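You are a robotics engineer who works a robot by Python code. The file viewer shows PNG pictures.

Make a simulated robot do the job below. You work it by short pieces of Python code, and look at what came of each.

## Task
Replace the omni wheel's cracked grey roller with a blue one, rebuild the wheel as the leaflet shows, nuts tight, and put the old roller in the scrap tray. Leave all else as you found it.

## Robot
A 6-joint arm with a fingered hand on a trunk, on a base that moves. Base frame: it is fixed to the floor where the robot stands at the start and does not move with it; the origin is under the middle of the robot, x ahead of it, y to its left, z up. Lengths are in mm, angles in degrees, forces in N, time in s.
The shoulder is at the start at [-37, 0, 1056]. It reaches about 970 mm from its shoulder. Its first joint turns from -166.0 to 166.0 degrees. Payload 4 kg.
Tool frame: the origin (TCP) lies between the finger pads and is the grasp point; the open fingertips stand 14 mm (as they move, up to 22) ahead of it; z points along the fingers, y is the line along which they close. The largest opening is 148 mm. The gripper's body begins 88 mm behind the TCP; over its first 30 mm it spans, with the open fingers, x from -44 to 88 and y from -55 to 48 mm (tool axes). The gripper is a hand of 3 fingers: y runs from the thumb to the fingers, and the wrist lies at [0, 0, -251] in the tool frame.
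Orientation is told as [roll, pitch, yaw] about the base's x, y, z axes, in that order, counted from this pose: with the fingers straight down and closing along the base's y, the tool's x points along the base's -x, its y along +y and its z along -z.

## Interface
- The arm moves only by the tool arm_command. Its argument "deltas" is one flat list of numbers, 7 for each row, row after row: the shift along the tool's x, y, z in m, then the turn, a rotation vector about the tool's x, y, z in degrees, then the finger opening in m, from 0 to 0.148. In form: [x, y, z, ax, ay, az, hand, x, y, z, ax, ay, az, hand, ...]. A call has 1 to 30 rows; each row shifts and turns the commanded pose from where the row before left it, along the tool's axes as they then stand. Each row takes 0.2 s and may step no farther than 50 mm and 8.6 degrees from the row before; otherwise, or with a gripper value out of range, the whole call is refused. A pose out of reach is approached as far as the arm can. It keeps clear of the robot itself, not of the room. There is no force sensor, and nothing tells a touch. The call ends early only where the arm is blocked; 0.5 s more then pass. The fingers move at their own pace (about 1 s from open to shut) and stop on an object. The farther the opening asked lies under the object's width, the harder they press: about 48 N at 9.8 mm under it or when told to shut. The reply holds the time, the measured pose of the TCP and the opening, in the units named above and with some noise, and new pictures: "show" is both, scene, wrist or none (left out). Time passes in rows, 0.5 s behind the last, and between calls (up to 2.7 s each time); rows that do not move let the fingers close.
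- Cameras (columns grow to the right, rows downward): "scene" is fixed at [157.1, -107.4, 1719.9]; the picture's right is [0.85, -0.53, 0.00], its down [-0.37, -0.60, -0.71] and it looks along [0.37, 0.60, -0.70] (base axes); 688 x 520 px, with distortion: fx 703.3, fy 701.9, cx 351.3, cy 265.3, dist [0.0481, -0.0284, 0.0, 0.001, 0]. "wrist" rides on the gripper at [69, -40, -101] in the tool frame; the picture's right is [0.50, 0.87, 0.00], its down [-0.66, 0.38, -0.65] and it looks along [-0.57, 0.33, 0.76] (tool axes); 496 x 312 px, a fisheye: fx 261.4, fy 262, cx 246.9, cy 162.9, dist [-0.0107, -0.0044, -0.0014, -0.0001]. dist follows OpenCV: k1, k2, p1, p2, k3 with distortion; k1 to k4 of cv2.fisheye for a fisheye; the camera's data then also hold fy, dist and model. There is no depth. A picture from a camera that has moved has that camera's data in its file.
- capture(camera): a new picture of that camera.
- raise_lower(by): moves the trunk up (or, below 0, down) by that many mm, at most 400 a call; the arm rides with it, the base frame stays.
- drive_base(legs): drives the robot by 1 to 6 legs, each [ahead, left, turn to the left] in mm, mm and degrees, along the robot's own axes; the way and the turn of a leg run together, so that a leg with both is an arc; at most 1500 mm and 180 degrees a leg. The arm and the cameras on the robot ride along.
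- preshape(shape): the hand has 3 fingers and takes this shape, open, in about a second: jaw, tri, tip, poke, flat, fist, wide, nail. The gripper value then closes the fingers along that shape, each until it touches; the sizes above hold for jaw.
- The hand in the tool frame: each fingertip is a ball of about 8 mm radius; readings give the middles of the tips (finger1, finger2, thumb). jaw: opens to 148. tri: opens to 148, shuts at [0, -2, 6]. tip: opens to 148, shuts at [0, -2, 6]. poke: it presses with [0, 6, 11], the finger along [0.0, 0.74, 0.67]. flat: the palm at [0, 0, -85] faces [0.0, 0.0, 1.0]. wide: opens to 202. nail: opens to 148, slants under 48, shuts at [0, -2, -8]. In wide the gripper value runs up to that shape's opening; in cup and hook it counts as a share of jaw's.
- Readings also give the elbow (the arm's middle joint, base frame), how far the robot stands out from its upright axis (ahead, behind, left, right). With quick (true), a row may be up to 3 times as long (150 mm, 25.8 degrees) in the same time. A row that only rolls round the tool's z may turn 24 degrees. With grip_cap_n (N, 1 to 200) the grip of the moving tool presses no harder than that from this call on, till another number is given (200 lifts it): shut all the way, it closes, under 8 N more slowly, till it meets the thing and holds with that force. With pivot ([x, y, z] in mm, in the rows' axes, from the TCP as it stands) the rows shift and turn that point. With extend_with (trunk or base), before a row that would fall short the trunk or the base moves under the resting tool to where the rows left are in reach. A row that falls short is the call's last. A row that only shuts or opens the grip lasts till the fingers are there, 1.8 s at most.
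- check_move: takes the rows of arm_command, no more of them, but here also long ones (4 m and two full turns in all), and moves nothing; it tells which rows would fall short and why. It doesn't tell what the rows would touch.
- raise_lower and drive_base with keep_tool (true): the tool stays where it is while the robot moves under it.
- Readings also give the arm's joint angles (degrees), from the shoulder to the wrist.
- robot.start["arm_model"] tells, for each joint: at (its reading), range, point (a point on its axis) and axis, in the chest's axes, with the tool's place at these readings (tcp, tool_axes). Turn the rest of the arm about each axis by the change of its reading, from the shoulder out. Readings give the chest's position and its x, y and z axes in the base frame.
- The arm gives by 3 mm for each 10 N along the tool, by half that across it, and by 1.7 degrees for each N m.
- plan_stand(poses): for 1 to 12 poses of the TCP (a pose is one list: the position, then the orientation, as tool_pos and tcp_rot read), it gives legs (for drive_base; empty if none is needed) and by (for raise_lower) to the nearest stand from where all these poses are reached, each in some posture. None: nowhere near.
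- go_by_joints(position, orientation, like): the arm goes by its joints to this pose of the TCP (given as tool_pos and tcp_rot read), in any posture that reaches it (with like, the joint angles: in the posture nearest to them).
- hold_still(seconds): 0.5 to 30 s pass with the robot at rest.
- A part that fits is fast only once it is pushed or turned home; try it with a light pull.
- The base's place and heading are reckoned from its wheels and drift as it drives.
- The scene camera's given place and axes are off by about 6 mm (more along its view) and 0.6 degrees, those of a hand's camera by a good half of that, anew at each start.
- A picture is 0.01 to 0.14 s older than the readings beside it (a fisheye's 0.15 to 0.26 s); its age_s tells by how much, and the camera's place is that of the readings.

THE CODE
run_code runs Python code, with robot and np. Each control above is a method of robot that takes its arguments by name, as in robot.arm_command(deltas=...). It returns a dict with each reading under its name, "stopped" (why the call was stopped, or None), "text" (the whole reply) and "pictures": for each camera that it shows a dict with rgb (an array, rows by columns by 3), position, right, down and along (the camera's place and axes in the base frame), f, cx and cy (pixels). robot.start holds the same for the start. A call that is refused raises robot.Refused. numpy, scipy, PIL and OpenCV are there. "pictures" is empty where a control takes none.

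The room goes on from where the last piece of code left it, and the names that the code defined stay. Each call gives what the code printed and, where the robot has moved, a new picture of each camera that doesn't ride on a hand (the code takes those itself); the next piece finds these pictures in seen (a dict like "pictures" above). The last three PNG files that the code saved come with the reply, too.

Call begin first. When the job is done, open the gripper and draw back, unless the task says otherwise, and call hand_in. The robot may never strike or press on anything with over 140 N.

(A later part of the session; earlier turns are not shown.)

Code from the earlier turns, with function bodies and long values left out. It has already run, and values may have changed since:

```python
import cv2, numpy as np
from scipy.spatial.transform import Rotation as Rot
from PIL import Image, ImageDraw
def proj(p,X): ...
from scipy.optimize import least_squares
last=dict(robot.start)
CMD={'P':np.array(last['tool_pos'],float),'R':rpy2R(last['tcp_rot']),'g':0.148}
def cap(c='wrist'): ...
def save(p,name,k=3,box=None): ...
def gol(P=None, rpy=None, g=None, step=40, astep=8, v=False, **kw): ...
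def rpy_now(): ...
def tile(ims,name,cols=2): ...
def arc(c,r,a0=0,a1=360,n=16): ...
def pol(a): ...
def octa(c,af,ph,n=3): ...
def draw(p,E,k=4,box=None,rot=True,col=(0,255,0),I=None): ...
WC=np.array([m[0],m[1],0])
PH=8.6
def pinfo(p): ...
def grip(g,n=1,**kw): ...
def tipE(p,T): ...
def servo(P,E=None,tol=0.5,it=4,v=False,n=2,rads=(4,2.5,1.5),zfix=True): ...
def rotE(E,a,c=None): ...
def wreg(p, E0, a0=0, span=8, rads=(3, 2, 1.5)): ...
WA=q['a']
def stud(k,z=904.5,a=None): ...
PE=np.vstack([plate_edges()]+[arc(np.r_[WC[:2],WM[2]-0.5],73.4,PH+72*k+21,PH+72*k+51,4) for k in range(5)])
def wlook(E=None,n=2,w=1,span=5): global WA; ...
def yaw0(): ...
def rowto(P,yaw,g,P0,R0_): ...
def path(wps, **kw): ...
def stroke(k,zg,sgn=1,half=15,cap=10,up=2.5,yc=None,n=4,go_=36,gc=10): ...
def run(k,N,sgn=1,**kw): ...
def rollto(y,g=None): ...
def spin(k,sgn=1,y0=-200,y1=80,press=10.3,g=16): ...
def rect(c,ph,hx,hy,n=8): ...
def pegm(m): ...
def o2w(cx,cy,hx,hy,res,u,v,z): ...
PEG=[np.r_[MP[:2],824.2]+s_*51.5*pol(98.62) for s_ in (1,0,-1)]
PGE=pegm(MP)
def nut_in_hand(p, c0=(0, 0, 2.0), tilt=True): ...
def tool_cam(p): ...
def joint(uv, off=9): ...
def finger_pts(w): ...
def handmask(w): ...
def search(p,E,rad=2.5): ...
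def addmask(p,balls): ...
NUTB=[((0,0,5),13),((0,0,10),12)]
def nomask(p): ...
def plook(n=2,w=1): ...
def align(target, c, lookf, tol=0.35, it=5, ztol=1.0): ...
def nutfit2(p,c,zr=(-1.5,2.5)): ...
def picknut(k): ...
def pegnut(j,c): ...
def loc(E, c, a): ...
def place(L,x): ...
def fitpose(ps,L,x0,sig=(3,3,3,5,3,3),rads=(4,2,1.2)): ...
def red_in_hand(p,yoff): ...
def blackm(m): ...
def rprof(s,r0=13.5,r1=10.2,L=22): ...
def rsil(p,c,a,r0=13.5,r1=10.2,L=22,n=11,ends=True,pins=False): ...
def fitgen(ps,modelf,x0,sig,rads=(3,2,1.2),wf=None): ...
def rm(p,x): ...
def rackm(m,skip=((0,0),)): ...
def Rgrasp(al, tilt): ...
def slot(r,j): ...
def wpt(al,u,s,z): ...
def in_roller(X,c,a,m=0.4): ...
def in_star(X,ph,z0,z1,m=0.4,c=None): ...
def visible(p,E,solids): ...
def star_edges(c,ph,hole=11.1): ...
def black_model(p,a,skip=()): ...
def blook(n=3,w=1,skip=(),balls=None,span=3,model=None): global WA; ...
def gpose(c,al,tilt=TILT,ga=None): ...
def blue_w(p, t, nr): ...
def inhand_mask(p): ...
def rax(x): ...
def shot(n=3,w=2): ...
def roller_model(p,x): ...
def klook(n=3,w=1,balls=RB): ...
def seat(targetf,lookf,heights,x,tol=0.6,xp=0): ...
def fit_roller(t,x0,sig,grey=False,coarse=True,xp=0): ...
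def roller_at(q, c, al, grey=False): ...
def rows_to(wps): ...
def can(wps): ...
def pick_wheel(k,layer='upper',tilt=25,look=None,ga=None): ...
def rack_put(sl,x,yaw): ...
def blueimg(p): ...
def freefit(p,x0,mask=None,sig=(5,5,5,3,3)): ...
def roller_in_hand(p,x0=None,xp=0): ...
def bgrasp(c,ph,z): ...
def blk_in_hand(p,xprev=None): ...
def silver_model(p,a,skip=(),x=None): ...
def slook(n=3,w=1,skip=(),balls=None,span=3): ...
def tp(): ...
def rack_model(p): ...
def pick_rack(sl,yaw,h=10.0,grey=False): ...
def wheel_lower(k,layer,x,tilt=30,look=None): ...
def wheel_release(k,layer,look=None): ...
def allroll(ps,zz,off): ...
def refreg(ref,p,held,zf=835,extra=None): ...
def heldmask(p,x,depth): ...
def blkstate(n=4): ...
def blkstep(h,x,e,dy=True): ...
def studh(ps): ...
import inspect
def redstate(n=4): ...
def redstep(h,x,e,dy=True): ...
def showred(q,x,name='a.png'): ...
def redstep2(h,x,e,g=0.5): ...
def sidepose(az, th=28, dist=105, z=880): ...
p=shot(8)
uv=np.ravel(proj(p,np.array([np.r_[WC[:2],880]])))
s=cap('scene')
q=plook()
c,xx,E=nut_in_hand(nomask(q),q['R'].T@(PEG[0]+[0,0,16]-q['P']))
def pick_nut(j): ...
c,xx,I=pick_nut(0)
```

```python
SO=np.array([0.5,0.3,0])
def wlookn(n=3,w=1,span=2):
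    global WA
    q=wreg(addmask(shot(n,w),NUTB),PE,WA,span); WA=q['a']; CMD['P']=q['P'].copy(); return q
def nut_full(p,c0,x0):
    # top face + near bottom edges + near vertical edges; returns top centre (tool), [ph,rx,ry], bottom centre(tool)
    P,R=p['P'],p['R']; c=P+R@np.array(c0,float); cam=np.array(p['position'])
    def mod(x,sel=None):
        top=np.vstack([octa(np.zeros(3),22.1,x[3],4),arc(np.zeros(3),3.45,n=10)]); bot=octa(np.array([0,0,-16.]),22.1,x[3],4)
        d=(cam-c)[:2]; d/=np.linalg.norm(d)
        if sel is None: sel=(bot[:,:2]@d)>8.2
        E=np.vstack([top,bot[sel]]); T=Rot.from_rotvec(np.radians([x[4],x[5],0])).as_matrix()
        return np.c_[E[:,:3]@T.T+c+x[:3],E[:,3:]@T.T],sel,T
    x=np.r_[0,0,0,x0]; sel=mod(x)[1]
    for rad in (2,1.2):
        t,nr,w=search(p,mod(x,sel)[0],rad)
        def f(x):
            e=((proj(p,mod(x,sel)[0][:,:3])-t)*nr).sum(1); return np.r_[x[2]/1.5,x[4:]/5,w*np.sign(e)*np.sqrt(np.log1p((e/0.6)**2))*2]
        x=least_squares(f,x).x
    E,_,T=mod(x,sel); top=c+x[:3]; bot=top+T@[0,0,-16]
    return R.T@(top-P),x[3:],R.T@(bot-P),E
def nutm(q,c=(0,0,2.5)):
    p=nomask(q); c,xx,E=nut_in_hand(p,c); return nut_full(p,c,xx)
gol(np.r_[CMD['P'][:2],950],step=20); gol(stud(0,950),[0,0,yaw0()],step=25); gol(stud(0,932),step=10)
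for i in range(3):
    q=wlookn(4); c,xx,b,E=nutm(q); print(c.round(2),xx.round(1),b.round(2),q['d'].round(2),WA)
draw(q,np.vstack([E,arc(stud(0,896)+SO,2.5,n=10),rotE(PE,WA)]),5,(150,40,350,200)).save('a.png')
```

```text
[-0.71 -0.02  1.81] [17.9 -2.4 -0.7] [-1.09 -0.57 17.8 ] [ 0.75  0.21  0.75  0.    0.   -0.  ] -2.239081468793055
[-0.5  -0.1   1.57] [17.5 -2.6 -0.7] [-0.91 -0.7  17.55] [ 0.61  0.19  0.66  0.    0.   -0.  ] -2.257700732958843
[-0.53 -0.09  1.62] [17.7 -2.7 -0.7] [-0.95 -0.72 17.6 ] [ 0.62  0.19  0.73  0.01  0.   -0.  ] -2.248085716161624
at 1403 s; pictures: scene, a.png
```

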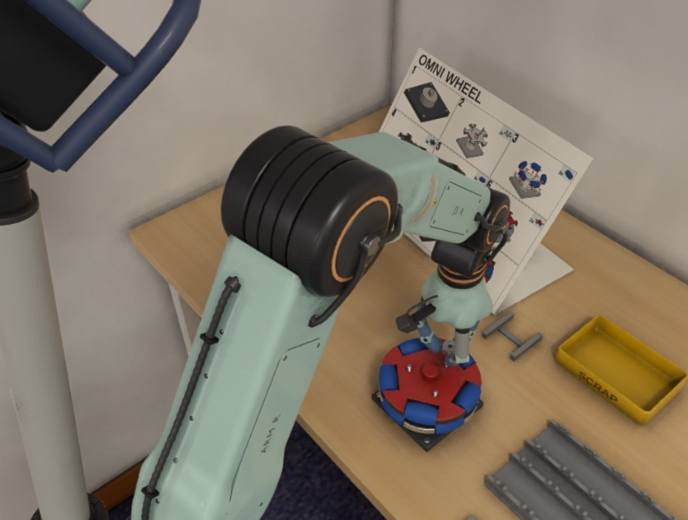

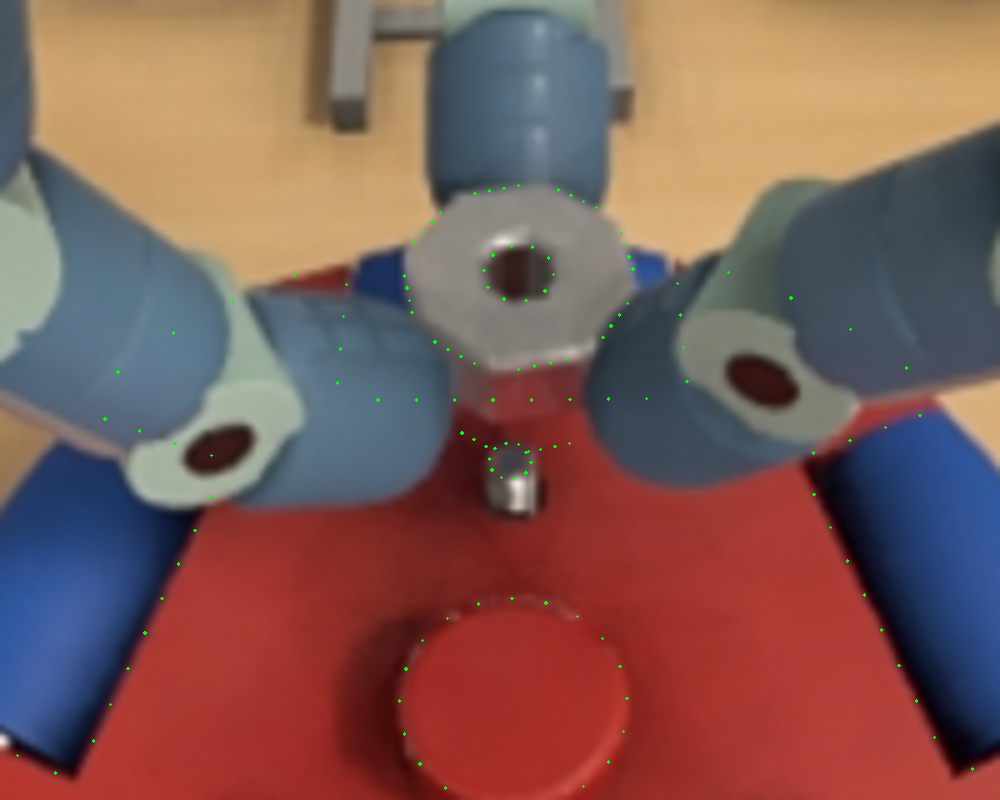

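```python
src=inspect.getsource(nut_full).replace("np.array([0,0,-16.])","np.array([0,0,-10.])"); exec(src)
q=wlookn(4); c,xx,b,E=nutm(q); print(c.round(2),xx.round(1),b.round(2))
def nutstate(k,n=3,c0=(0,0,2.2)):
    q=wlookn(n); c,xx,b,E=nutm(q,c0); e=q['P']+q['R']@b-(stud(k,896.0)+SO); q['NE']=E
    print('  bottom-stud',e.round(2),'in hand',c.round(2),xx.round(1),'w',last['grip_width'],'WA %.1f'%WA); return q,c,e
def nutstep(k,h,e,g=0.6,step=2):
    gol(CMD['P']-[g*e[0],g*e[1],e[2]-h],step=step); return nutstate(k)
q,c,e=nutstate(0)
q,c,e=nutstep(0,6,e,1,4); q,c,e=nutstep(0,2,e)
for i in range(3):
    if np.abs(e[:2]).max()<0.45: break
    q,c,e=nutstep(0,1.5,e)
draw(q,np.vstack([q['NE'],arc(stud(0,896)+SO,2.5,n=10)]),5,(150,40,350,200)).save('a.png')
```

```text
[-1.18  0.05  2.3 ] [16.4 -2.1 -1.1] [-1.64 -0.38 18.28]
  bottom-stud [ 2.22 -1.56 19.34] in hand [-1.18 -0.18  1.79] [13.1 -1.4 -0.7] w 21.6 WA -2.2
  bottom-stud [-0.36  0.28  6.2 ] in hand [-1.    0.04  1.71] [14.9 -0.7 -1.2] w 21.8 WA -2.1
  bottom-stud [-0.35  1.03  2.72] in hand [-0.59 -0.2   1.11] [15.4 -0.6 -0.9] w 21.8 WA -2.1
  bottom-stud [-0.97  0.18  1.78] in hand [-0.51 -0.25  0.98] [15.2 -0.7 -0.7] w 21.8 WA -2.3
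  bottom-stud [1.37 0.19 0.79] in hand [-0.8  -0.06  1.44] [14.8 -0.9 -1.3] w 21.8 WA -2.2
  bottom-stud [-0.25 -0.15  1.82] in hand [-0.77 -0.08  1.39] [15.2 -0.7 -1. ] w 21.8 WA -2.1
at 1408 s; pictures: scene, a.png
```

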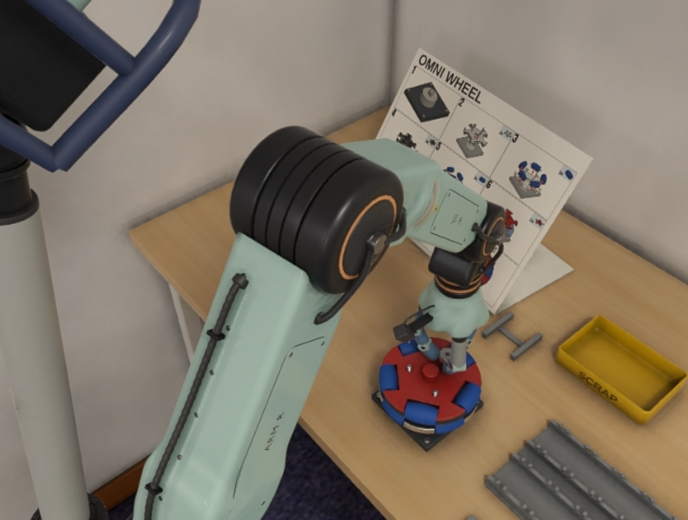

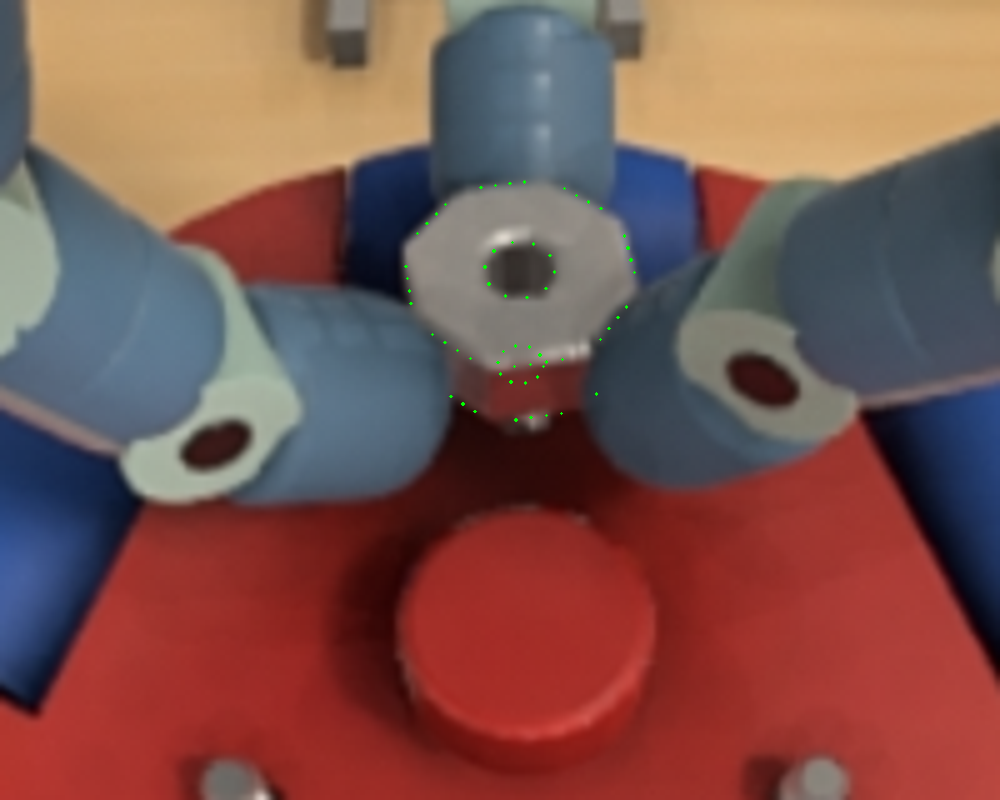

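```python
c0=c.copy()
for h in (-0.5,-2.2,-3.7):
    q,c,e=nutstep(0,h,e,0.5,1.2)
    if c[2]<c0[2]-1.5: print('pushed up'); break
draw(q,np.vstack([q['NE'],arc(stud(0,896)+SO,2.5,n=10)]),5,(150,40,350,200)).save('a.png'); print(q['P'])
```

```text
bottom-stud [-0.07  0.24 -1.8 ] in hand [-1.    0.04  1.71] [13.9 -0.4 -1.4] w 21.8 WA -2.2
  bottom-stud [-0.09  0.29 -1.81] in hand [-1.05  0.07  1.79] [14.4 -0.3 -1.5] w 21.8 WA -2.2
  bottom-stud [ 0.29 -0.13 -3.19] in hand [-0.99  0.02  1.58] [14.4 -0.6 -1.1] w 21.8 WA -2.2
[596.93 356.58 910.38]
at 1411 s; pictures: scene, a.png
```

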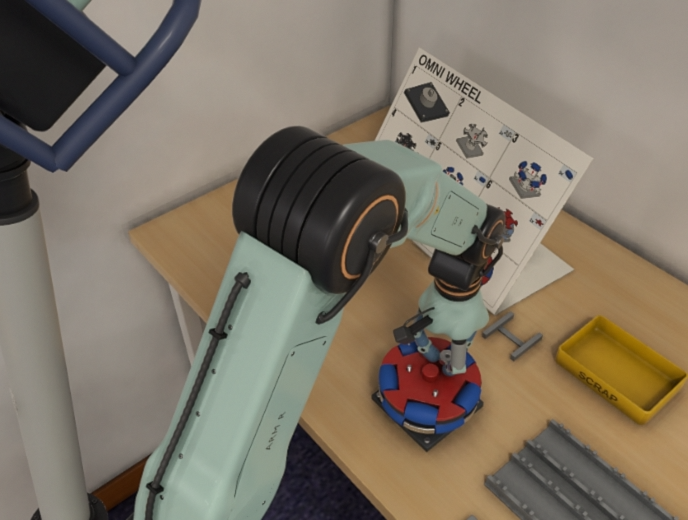

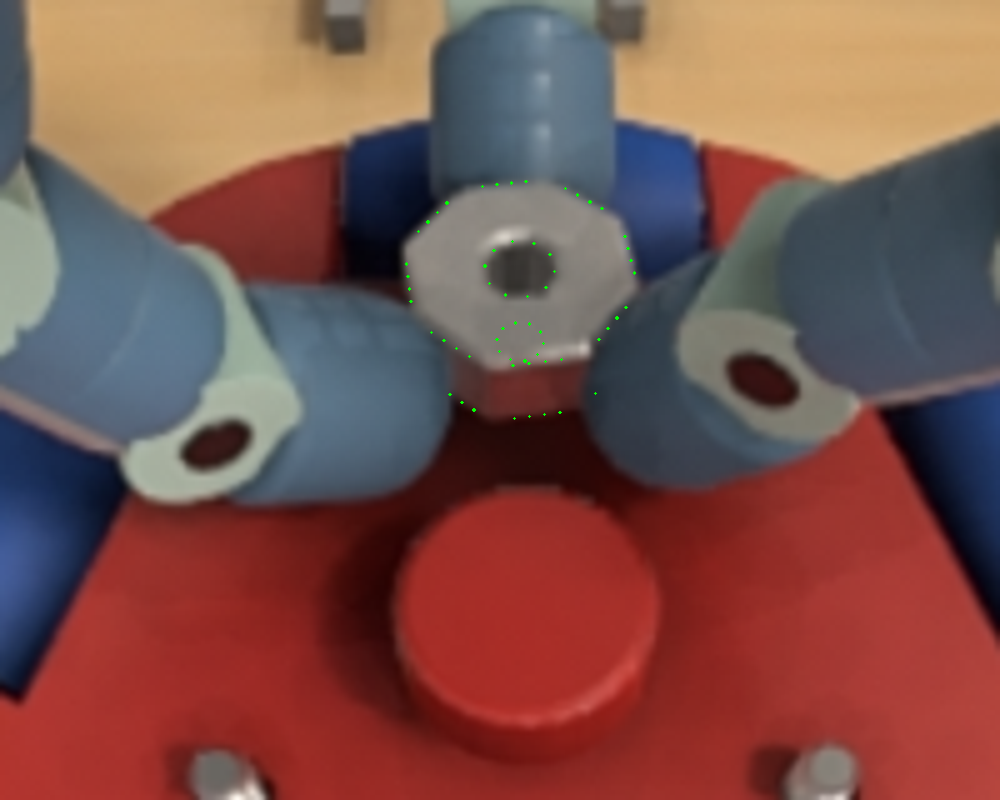

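```python
gol(CMD['P']+[0,0,-1.0],step=1); P=CMD['P'].copy(); y=rpy_now()[2]
path([(P,y-5*i,10) for i in (1,2,3)])
grip(36,2); path([(P+[0,0,3],y-15,36),(P+[0,0,5],y-7,36),(P+[0,0,5],y,36)])
q=wlook(n=3); sc_,z,ph=nutfit2(q,stud(0,908.0)+SO); print(sc_,z,ph,WA)
NS={0:dict(z=z,ph=ph,tot=0)}
draw(q,octa(stud(0,z)+SO,22.1,ph,4),5,(150,40,350,200)).save('a.png')
```

```text
10.154316 908.299722030497 0.6272623400210781 -2.2695048068321926
at 1415 s; pictures: scene, a.png
```

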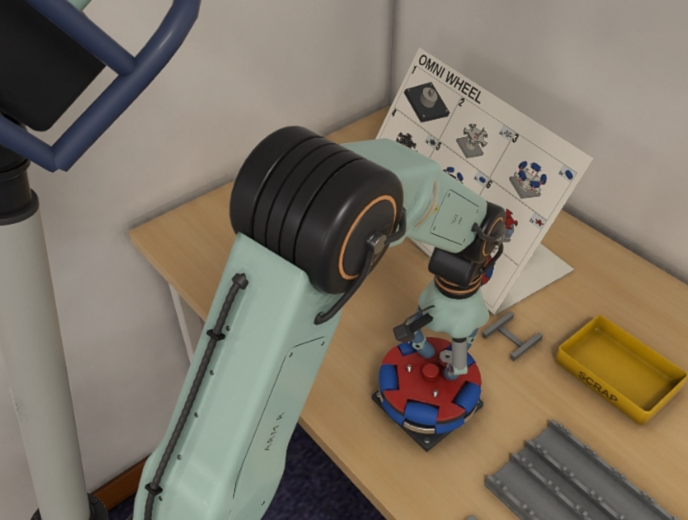

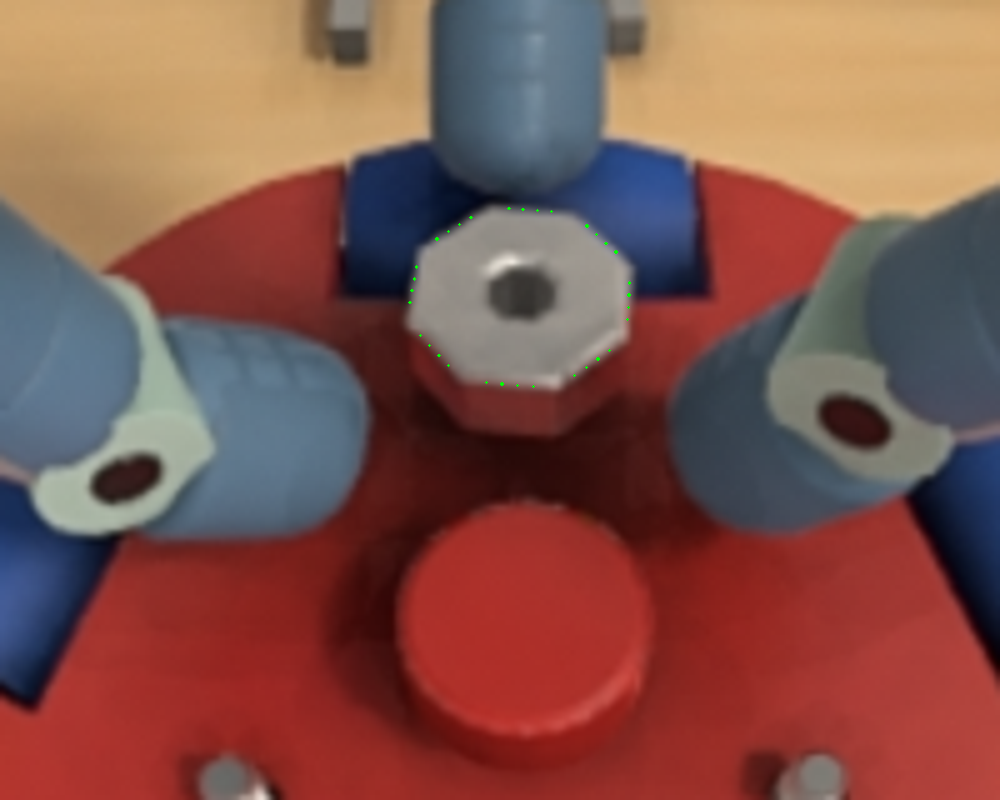

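```python
def stud(k,z=904.5,a=None): return np.r_[WC[:2],z]+32*pol(PH+(WA if a is None else a)+120*k)+SO
q=run(0,3,sgn=-1)
q=spin(0,sgn=-1,press=10.5,g=15)
draw(q,octa(stud(0,NS[0]['z']),22.1,NS[0]['ph'],4),5,(150,40,350,200)).save('a.png')
```

```text
0 grip [20.2 17.5  5.8] WA -2.2 off [ 1.3 -0.2  5.9] z 908.10 turn -28 tot -28 sc 9.5
1 grip [21.1 17.6  5. ] WA -2.6 off [-0.5 -0.4  5.9] z 908.12 turn -25 tot -53 sc 9.3
2 grip [22.3 17.1  5.3] WA -2.9 off [ 0.2 -0.1  5.2] z 908.14 turn -29 tot -82 sc 9.9
wall 29.267881631851196
grip [15.6 15.4  5.8 11.2] WA -3.1 z 907.11 turn -258 tot -340 sc 11.6
at 1443 s; pictures: scene, a.png
```

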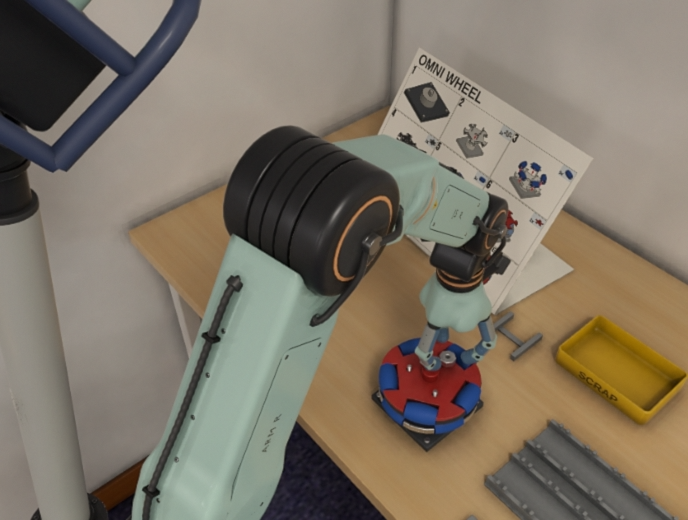

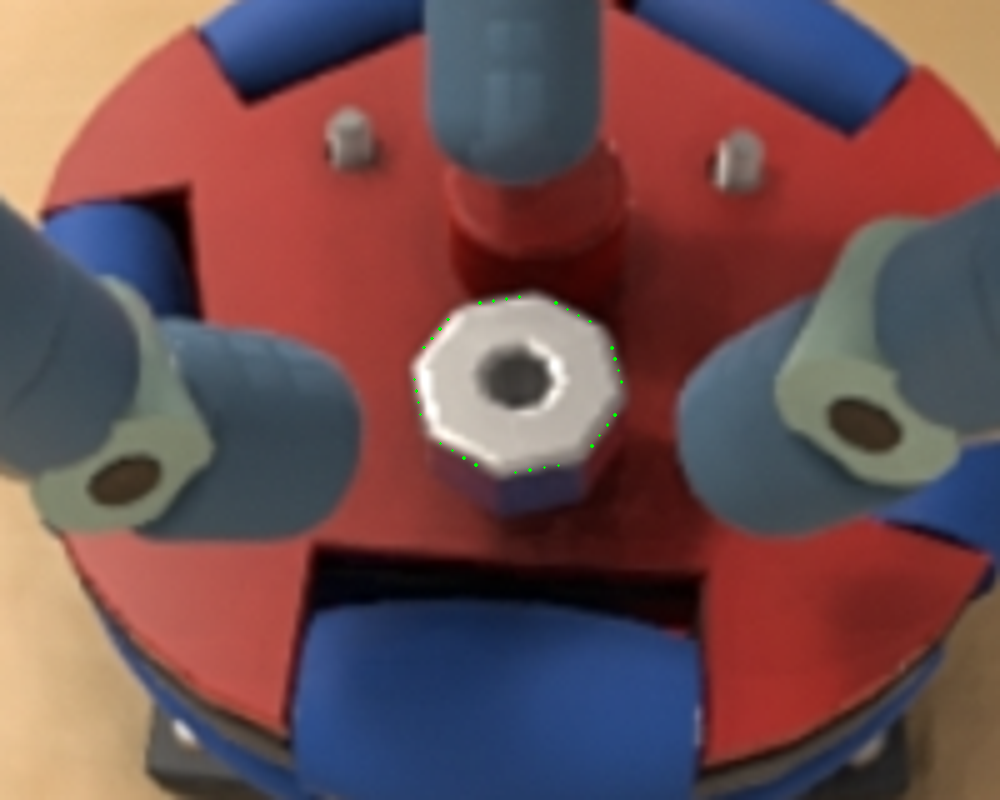

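```python
ims=[]
for i in range(3):
    q=spin(0,sgn=-1,press=10.5,g=15); ims.append(draw(q,octa(stud(0,NS[0]['z']),22.1,NS[0]['ph'],4),3,(150,40,350,200)))
tile(ims,'a.png')
```

```text
grip [15.9 14.8  5.7 12.3] WA -2.9 z 906.62 turn -273 tot -613 sc 11.7
grip [14.4 15.6  6.1 13. ] WA -3.1 z 906.11 turn -257 tot -870 sc 11.4
grip [15.3 14.6  5.9 12.8] WA -3.0 z 905.37 turn -264 tot -1134 sc 11.5
at 1472 s; pictures: scene, a.png
```

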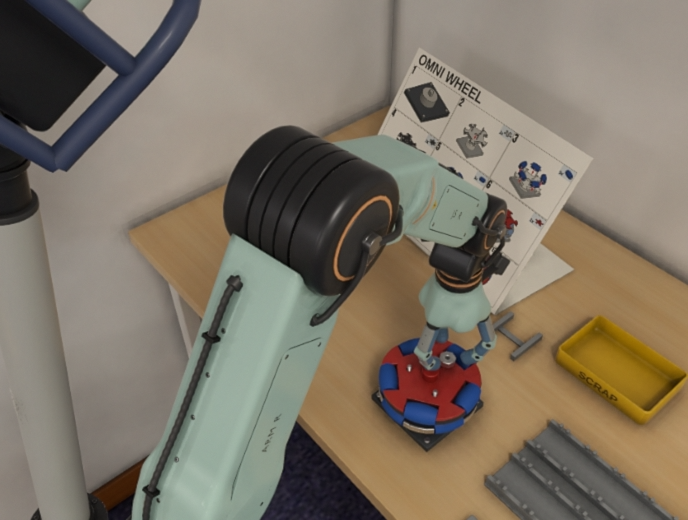

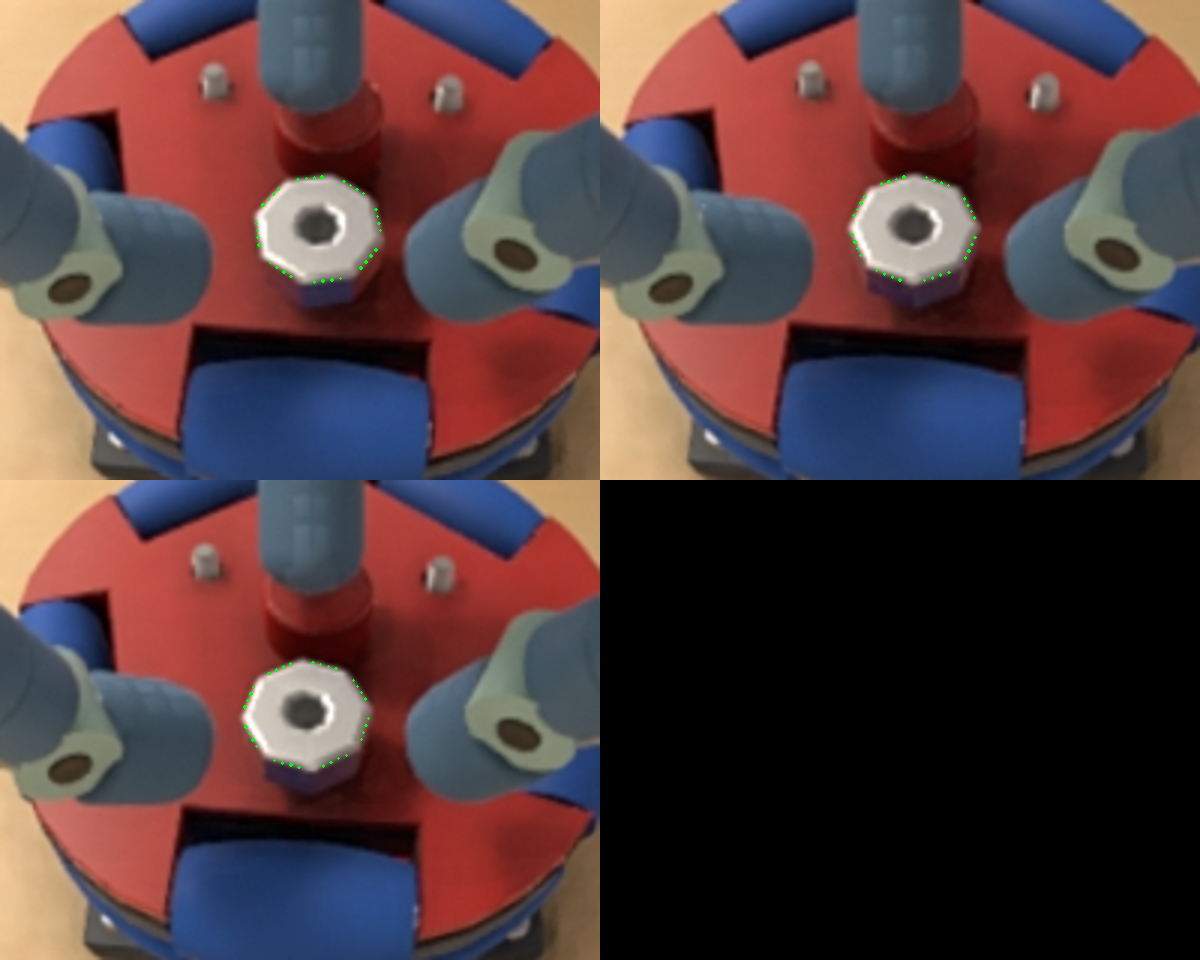

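```python
gol(np.r_[CMD['P'][:2],945],step=20); rollto(-21.4)
c,xx,I=pick_nut(1); I.save('a.png')
def bring_nut(k):
    gol(np.r_[CMD['P'][:2],950],step=20); gol(stud(k,950),[0,0,yaw0()],step=25); gol(stud(k,930),step=10)
    q,c,e=nutstate(k); I=draw(q,np.vstack([q['NE'],arc(stud(k,896),2.5,n=10)]),5,(150,40,350,200))
    q,c,e=nutstep(k,6,e,1,4); q,c,e=nutstep(k,2,e)
    for i in range(4):
        if np.abs(e[:2]).max()<0.45: break
        q,c,e=nutstep(k,1.5,e,0.5)
    return q,c,e,I
def nutstate(k,n=3,c0=(0,0,2.2)):
    q=wlookn(n); c,xx,b,E=nutm(q,c0); e=q['P']+q['R']@b-stud(k,896.0); q['NE']=E
    print('  bottom-stud',e.round(2),'in hand',c.round(2),xx.round(1),'w',last['grip_width'],'WA %.1f'%WA); return q,c,e
assert abs(c[2]-2.5)<2.5 and 18<last['grip_width']<24
q,c,e,I=bring_nut(1); I.save('b.png')
```

```text
nut [-0.11 -0.54 16.04] [15.71 -0.79  0.33]
  align [-0.53 -0.49 -0.69]
21.1 [[15.2, 7.8, 5.0], [-15.1, 9.3, 6.2], [-0.2, -15.9, 4.9]]
in hand [-1.68  0.73  2.88] [16.26 -0.45 -0.38] 21.2
  bottom-stud [ 2.62  0.7  18.77] in hand [-0.76 -0.02  1.17] [12.3 -0.3 -0.1] w 21.3 WA -2.8
  bottom-stud [ 1.1  -0.11  4.28] in hand [-1.21  0.15  1.8 ] [12.1  0.2 -0.5] w 21.1 WA -2.7
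  bottom-stud [-0.24  0.24  2.75] in hand [-0.76  0.02  1.17] [11.5 -0.9  0.1] w 22.5 WA -2.9
at 1493 s; pictures: scene, a.png, b.png
```

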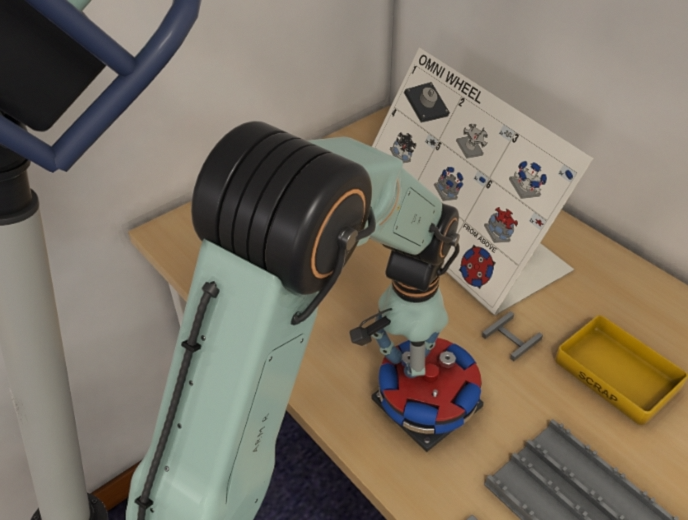

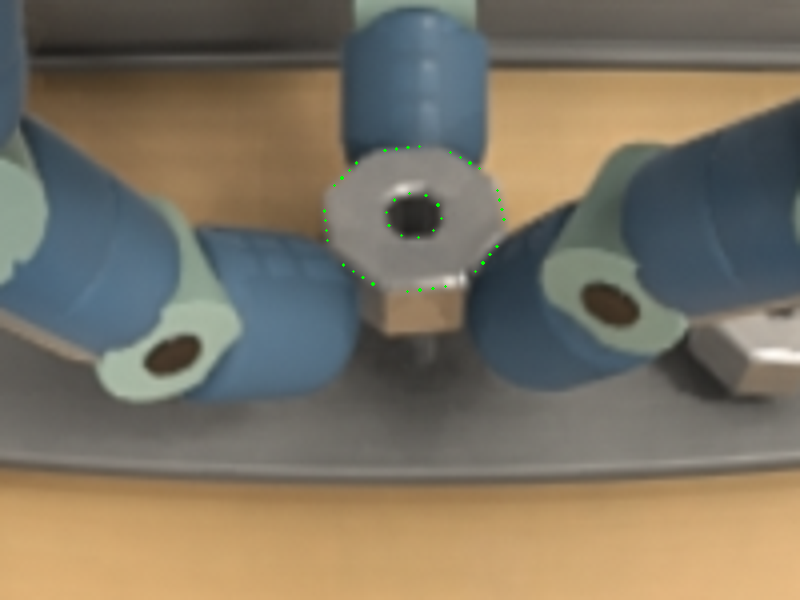

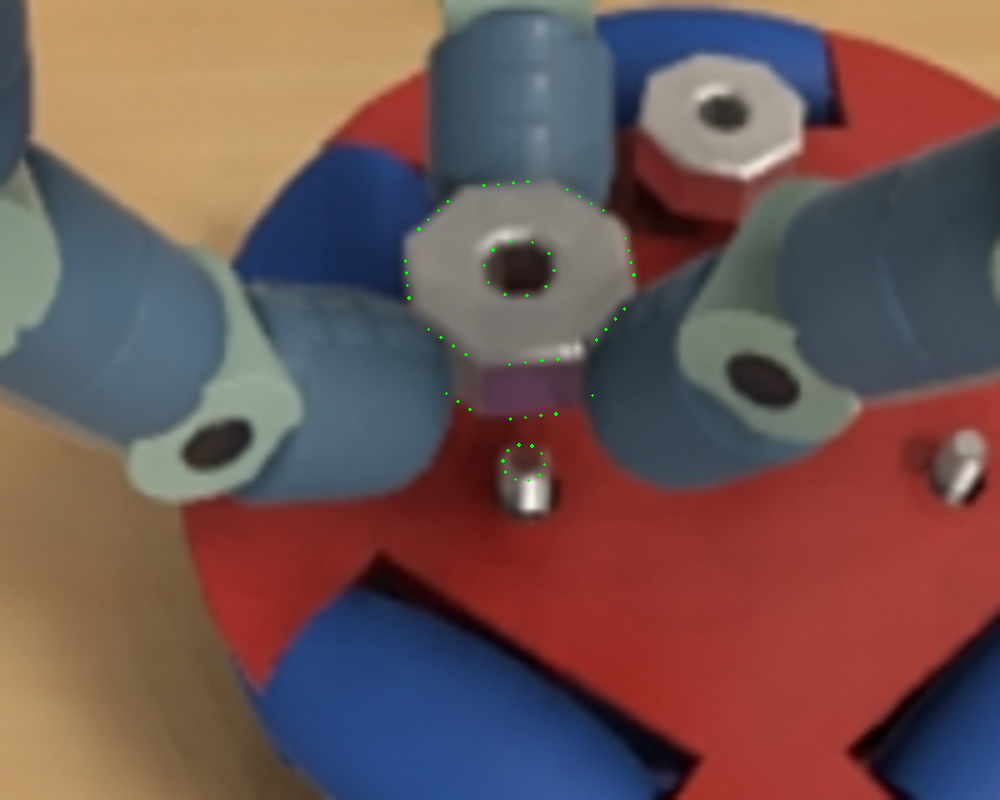

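```python
def seat_nut(k,c,e):
    c0=c.copy()
    for h in (-0.5,-2.2,-3.7):
        q,c,e=nutstep(k,h,e,0.5,1.2)
        assert c[2]>c0[2]-1.5,'pushed up'
    assert e[2]<-2.3 and np.abs(e[:2]).max()<1.1
    gol(CMD['P']+[0,0,-4.2-e[2]],step=1); P=CMD['P'].copy(); y=rpy_now()[2]
    path([(P,y-5*i,10) for i in (1,2,3)])
    grip(36,2); path([(P+[0,0,3],y-15,36),(P+[0,0,5],y-7,36),(P+[0,0,5],y,36)])
    q=wlook(n=3); sc_,z,ph=nutfit2(q,stud(k,908.0)); print(sc_,z,ph,WA); NS[k]=dict(z=z,ph=ph,tot=0)
    return draw(q,octa(stud(k,z),22.1,ph,4),5,(150,40,350,200))
I=seat_nut(1,c,e); I.save('a.png')
```

```text
bottom-stud [ 0.21  0.3  -0.17] in hand [-0.88 -0.02  1.56] [11.7 -0.6 -0.8] w 22.0 WA -2.9
  bottom-stud [ 0.33  0.07 -2.86] in hand [-0.87 -0.03  1.55] [12.  -0.7 -1.1] w 22.0 WA -2.7
  bottom-stud [ 0.15  0.02 -3.19] in hand [-0.57 -0.14  0.88] [11.3 -0.6 -0.2] w 22.0 WA -2.7
10.651602 908.2792116445288 40.23600431542602 -2.6417934989464182
at 1499 s; pictures: scene, a.png
```

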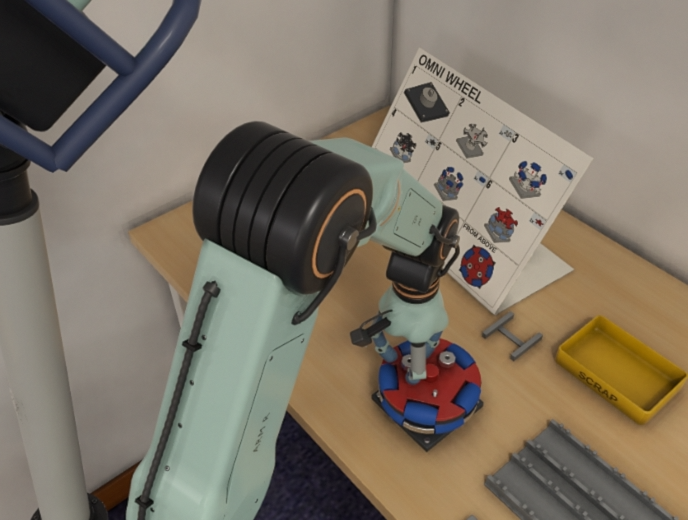

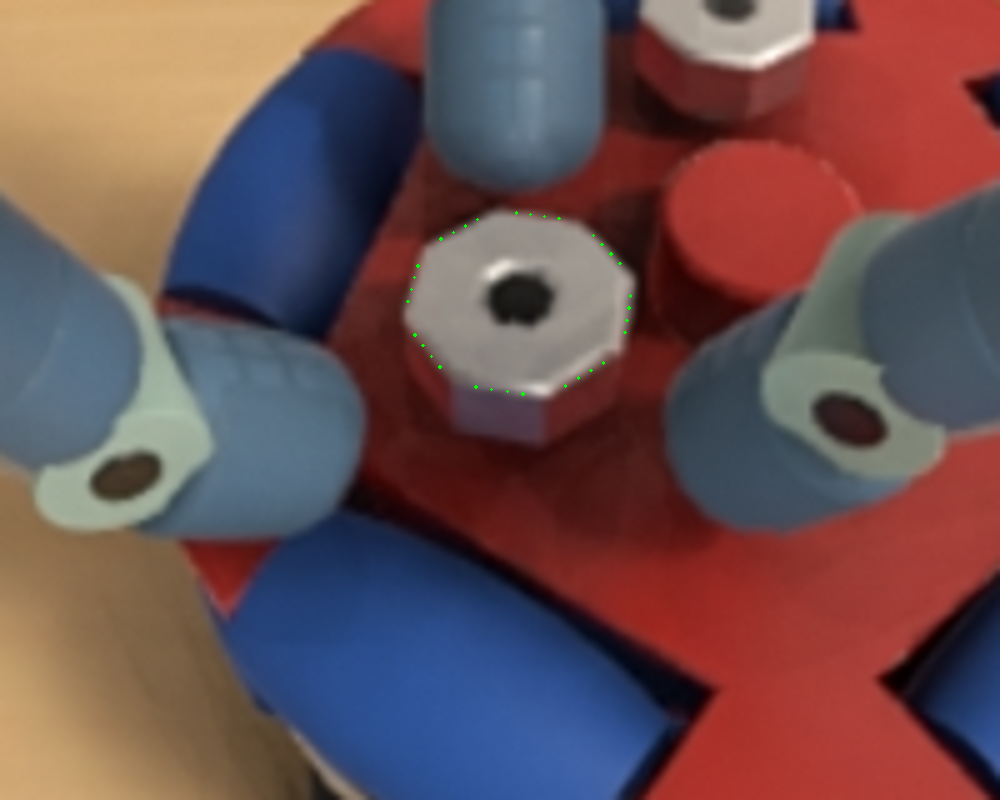

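```python
q=run(1,2,sgn=-1)
ims=[]
for i in range(4):
    q=spin(1,sgn=-1,press=10.5,g=15); ims.append(draw(q,octa(stud(1,NS[1]['z']),22.1,NS[1]['ph'],4),3,(150,40,350,200)))
tile(ims,'a.png')
```

```text
0 grip [19.4 17.2  5.8] WA -2.8 off [-0.4  0.3  5.9] z 908.28 turn -29 tot -29 sc 10.5
1 grip [20.6 16.7  5.7] WA -2.8 off [-0.2 -0.6  6.4] z 908.24 turn -24 tot -53 sc 10.3
wall 25.283474683761597
grip [14.8 15.9  6.1 11.6] WA -2.7 z 907.05 turn -284 tot -337 sc 12.2
grip [15.7 12.7  4.5 12.1] WA -2.7 z 906.26 turn -248 tot -585 sc 11.6
grip [14.5 15.3  6.3 11.9] WA -2.8 z 905.60 turn -264 tot -849 sc 12.0
grip [13.6 15.7  5.8 12.3] WA -2.9 z 904.85 turn -270 tot -1118 sc 11.7
at 1551 s; pictures: scene, a.png
```

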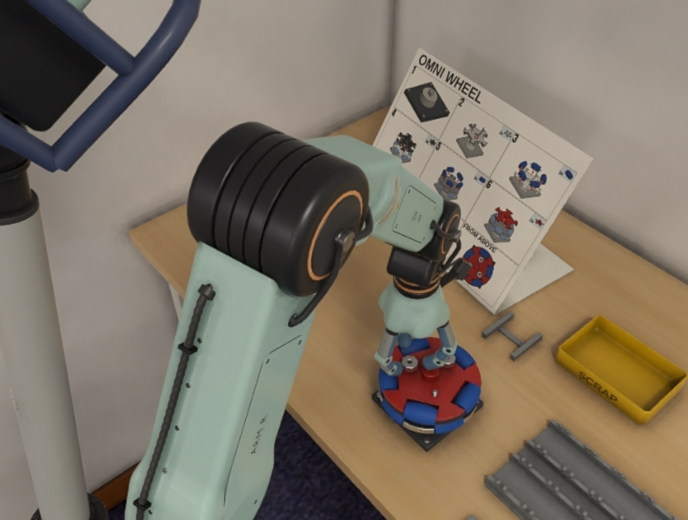

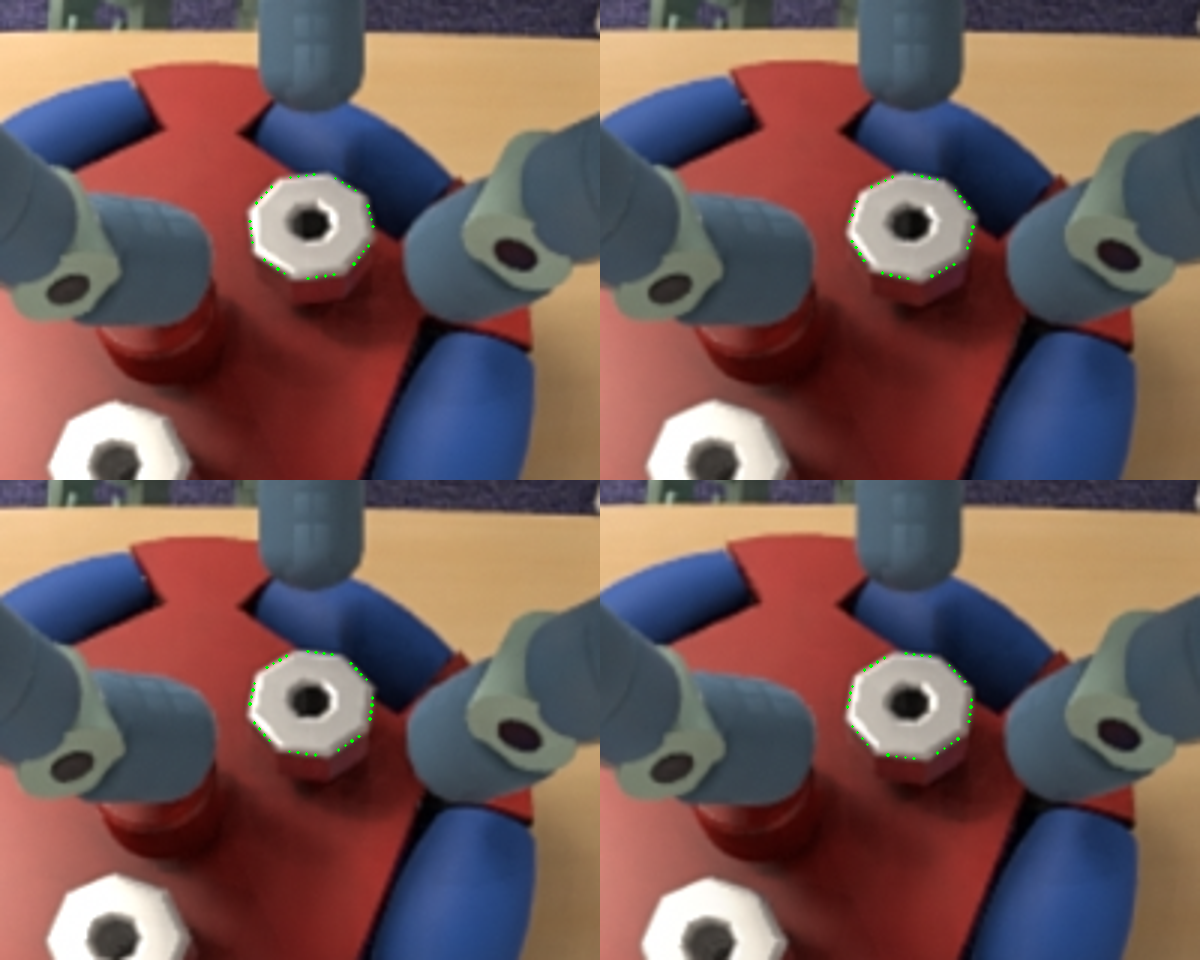

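```python
gol(np.r_[CMD['P'][:2],945],step=20); rollto(-21.4)
c,xx,I=pick_nut(2); I.save('a.png')
assert abs(c[2]-2.5)<2.5 and 18<last['grip_width']<24
q,c,e,I=bring_nut(2); I.save('b.png')
```

```text
nut [-0.92 -0.45 16.71] [ 2.23 -1.5   1.17]
  align [ 0.4   0.12 -0.59]
21.4 [[15.7, 7.7, 5.4], [-15.1, 9.2, 5.1], [-0.3, -15.8, 5.0]]
in hand [-0.99  1.09  2.44] [1.43 0.38 0.9 ] 21.4
  bottom-stud [ 5.73 -0.78 18.32] in hand [-0.59  1.01  2.02] [ 0.7 -0.7 -0.6] w 21.4 WA -2.7
  bottom-stud [0.16 0.42 4.76] in hand [-0.9   1.19  2.54] [ 1.6 -0.9 -0.9] w 21.4 WA -2.8
  bottom-stud [-1.19  1.    1.48] in hand [-0.48  1.03  2.11] [ 0.9 -0.4 -0.6] w 21.0 WA -2.6
  bottom-stud [-0.56  0.41  1.94] in hand [-0.05  0.9   1.69] [-0.2 -1.  -0.8] w 21.0 WA -2.7
  bottom-stud [-1.22 -0.53  1.96] in hand [-0.01  0.9   1.64] [-0.8 -1.2 -0.7] w 21.0 WA -2.8
  bottom-stud [ 0.97 -0.14  1.18] in hand [-0.71  1.07  2.32] [ 0.4 -0.6 -1.2] w 20.7 WA -2.7
  bottom-stud [-0.29  0.13  1.7 ] in hand [-0.53  1.04  1.98] [-0.2 -1.7 -0.7] w 20.8 WA -2.8
at 1576 s; pictures: scene, a.png, b.png
```

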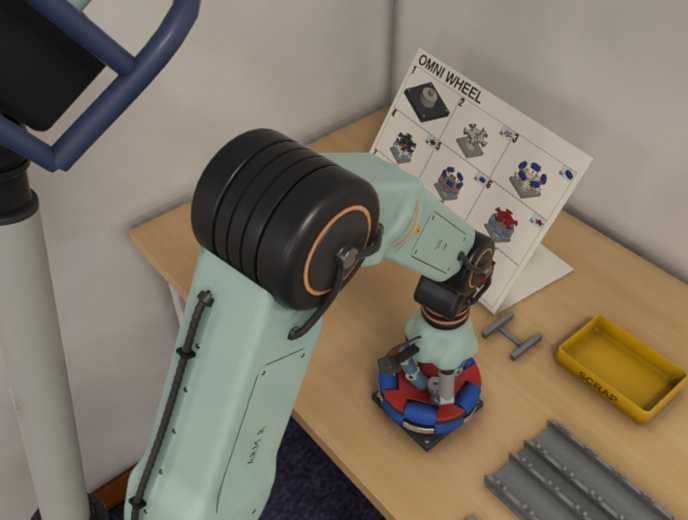

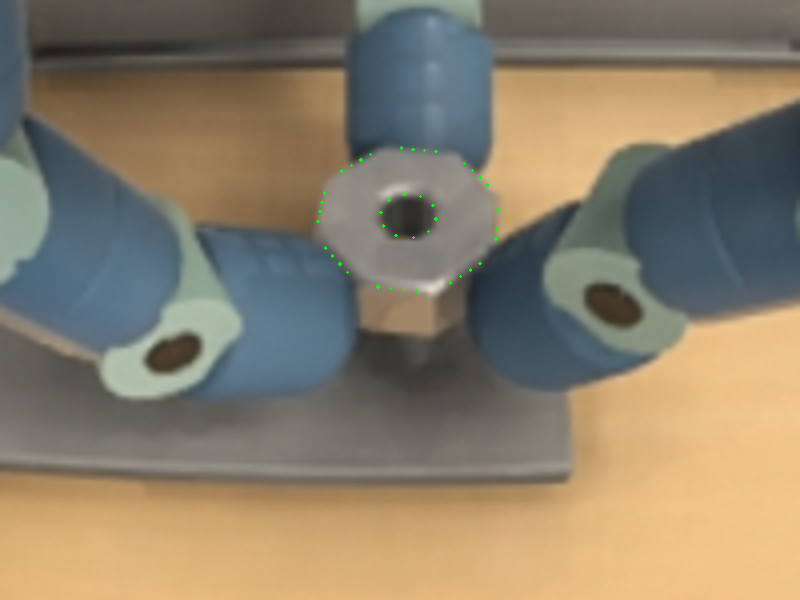

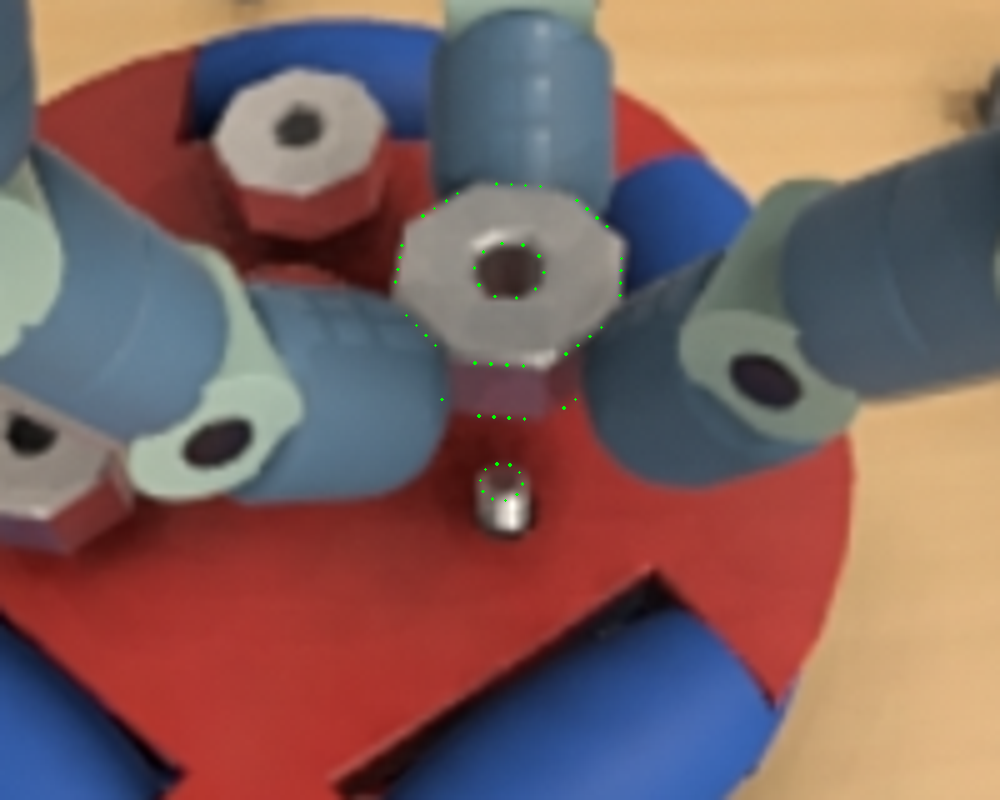

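```python
I=seat_nut(2,c,e); I.save('a.png')
assert 907.3<NS[2]['z']<909.2
q=run(2,2,sgn=-1)
ims=[]
for i in range(4):
    q=spin(2,sgn=-1,press=10.5,g=15); ims.append(draw(q,octa(stud(2,NS[2]['z']),22.1,NS[2]['ph'],4),3,(150,40,350,200)))
tile(ims,'b.png')
```

```text
bottom-stud [ 0.73 -0.22 -0.72] in hand [-0.43  0.99  1.89] [-0.8 -1.2 -0.9] w 20.8 WA -2.6
  bottom-stud [ 0.37 -0.57 -2.71] in hand [-0.83  1.06  2.36] [ 1.6 -1.2 -1.3] w 21.2 WA -2.7
  bottom-stud [ 1.02 -0.31 -3.53] in hand [-1.12  1.23  2.06] [ 5.  -1.  -1.6] w 21.1 WA -2.8
9.887602 908.2323975145441 32.33610247616307 -3.631517760689043
0 grip [22.4 17.8  5.2] WA -3.5 off [0.2 0.7 5.6] z 907.94 turn -27 tot -27 sc 9.8
1 grip [17.7 16.8  5.8] WA -4.2 off [-0.4 -0.7  6.6] z 908.03 turn -28 tot -55 sc 9.8
wall 33.25032043457031
grip [15.5 16.4  5.8 10.8] WA -4.1 z 907.47 turn -257 tot -312 sc 11.6
grip [13.8 15.6  5.9 10.6] WA -4.1 z 906.88 turn -263 tot -575 sc 11.2
grip [16.1 13.1  4.2 12.6] WA -4.1 z 906.30 turn -258 tot -834 sc 11.2
grip [14.7 14.6  5.8 12.2] WA -4.1 z 905.71 turn -287 tot -1121 sc 11.6
at 1635 s; pictures: scene, a.png, b.png
```

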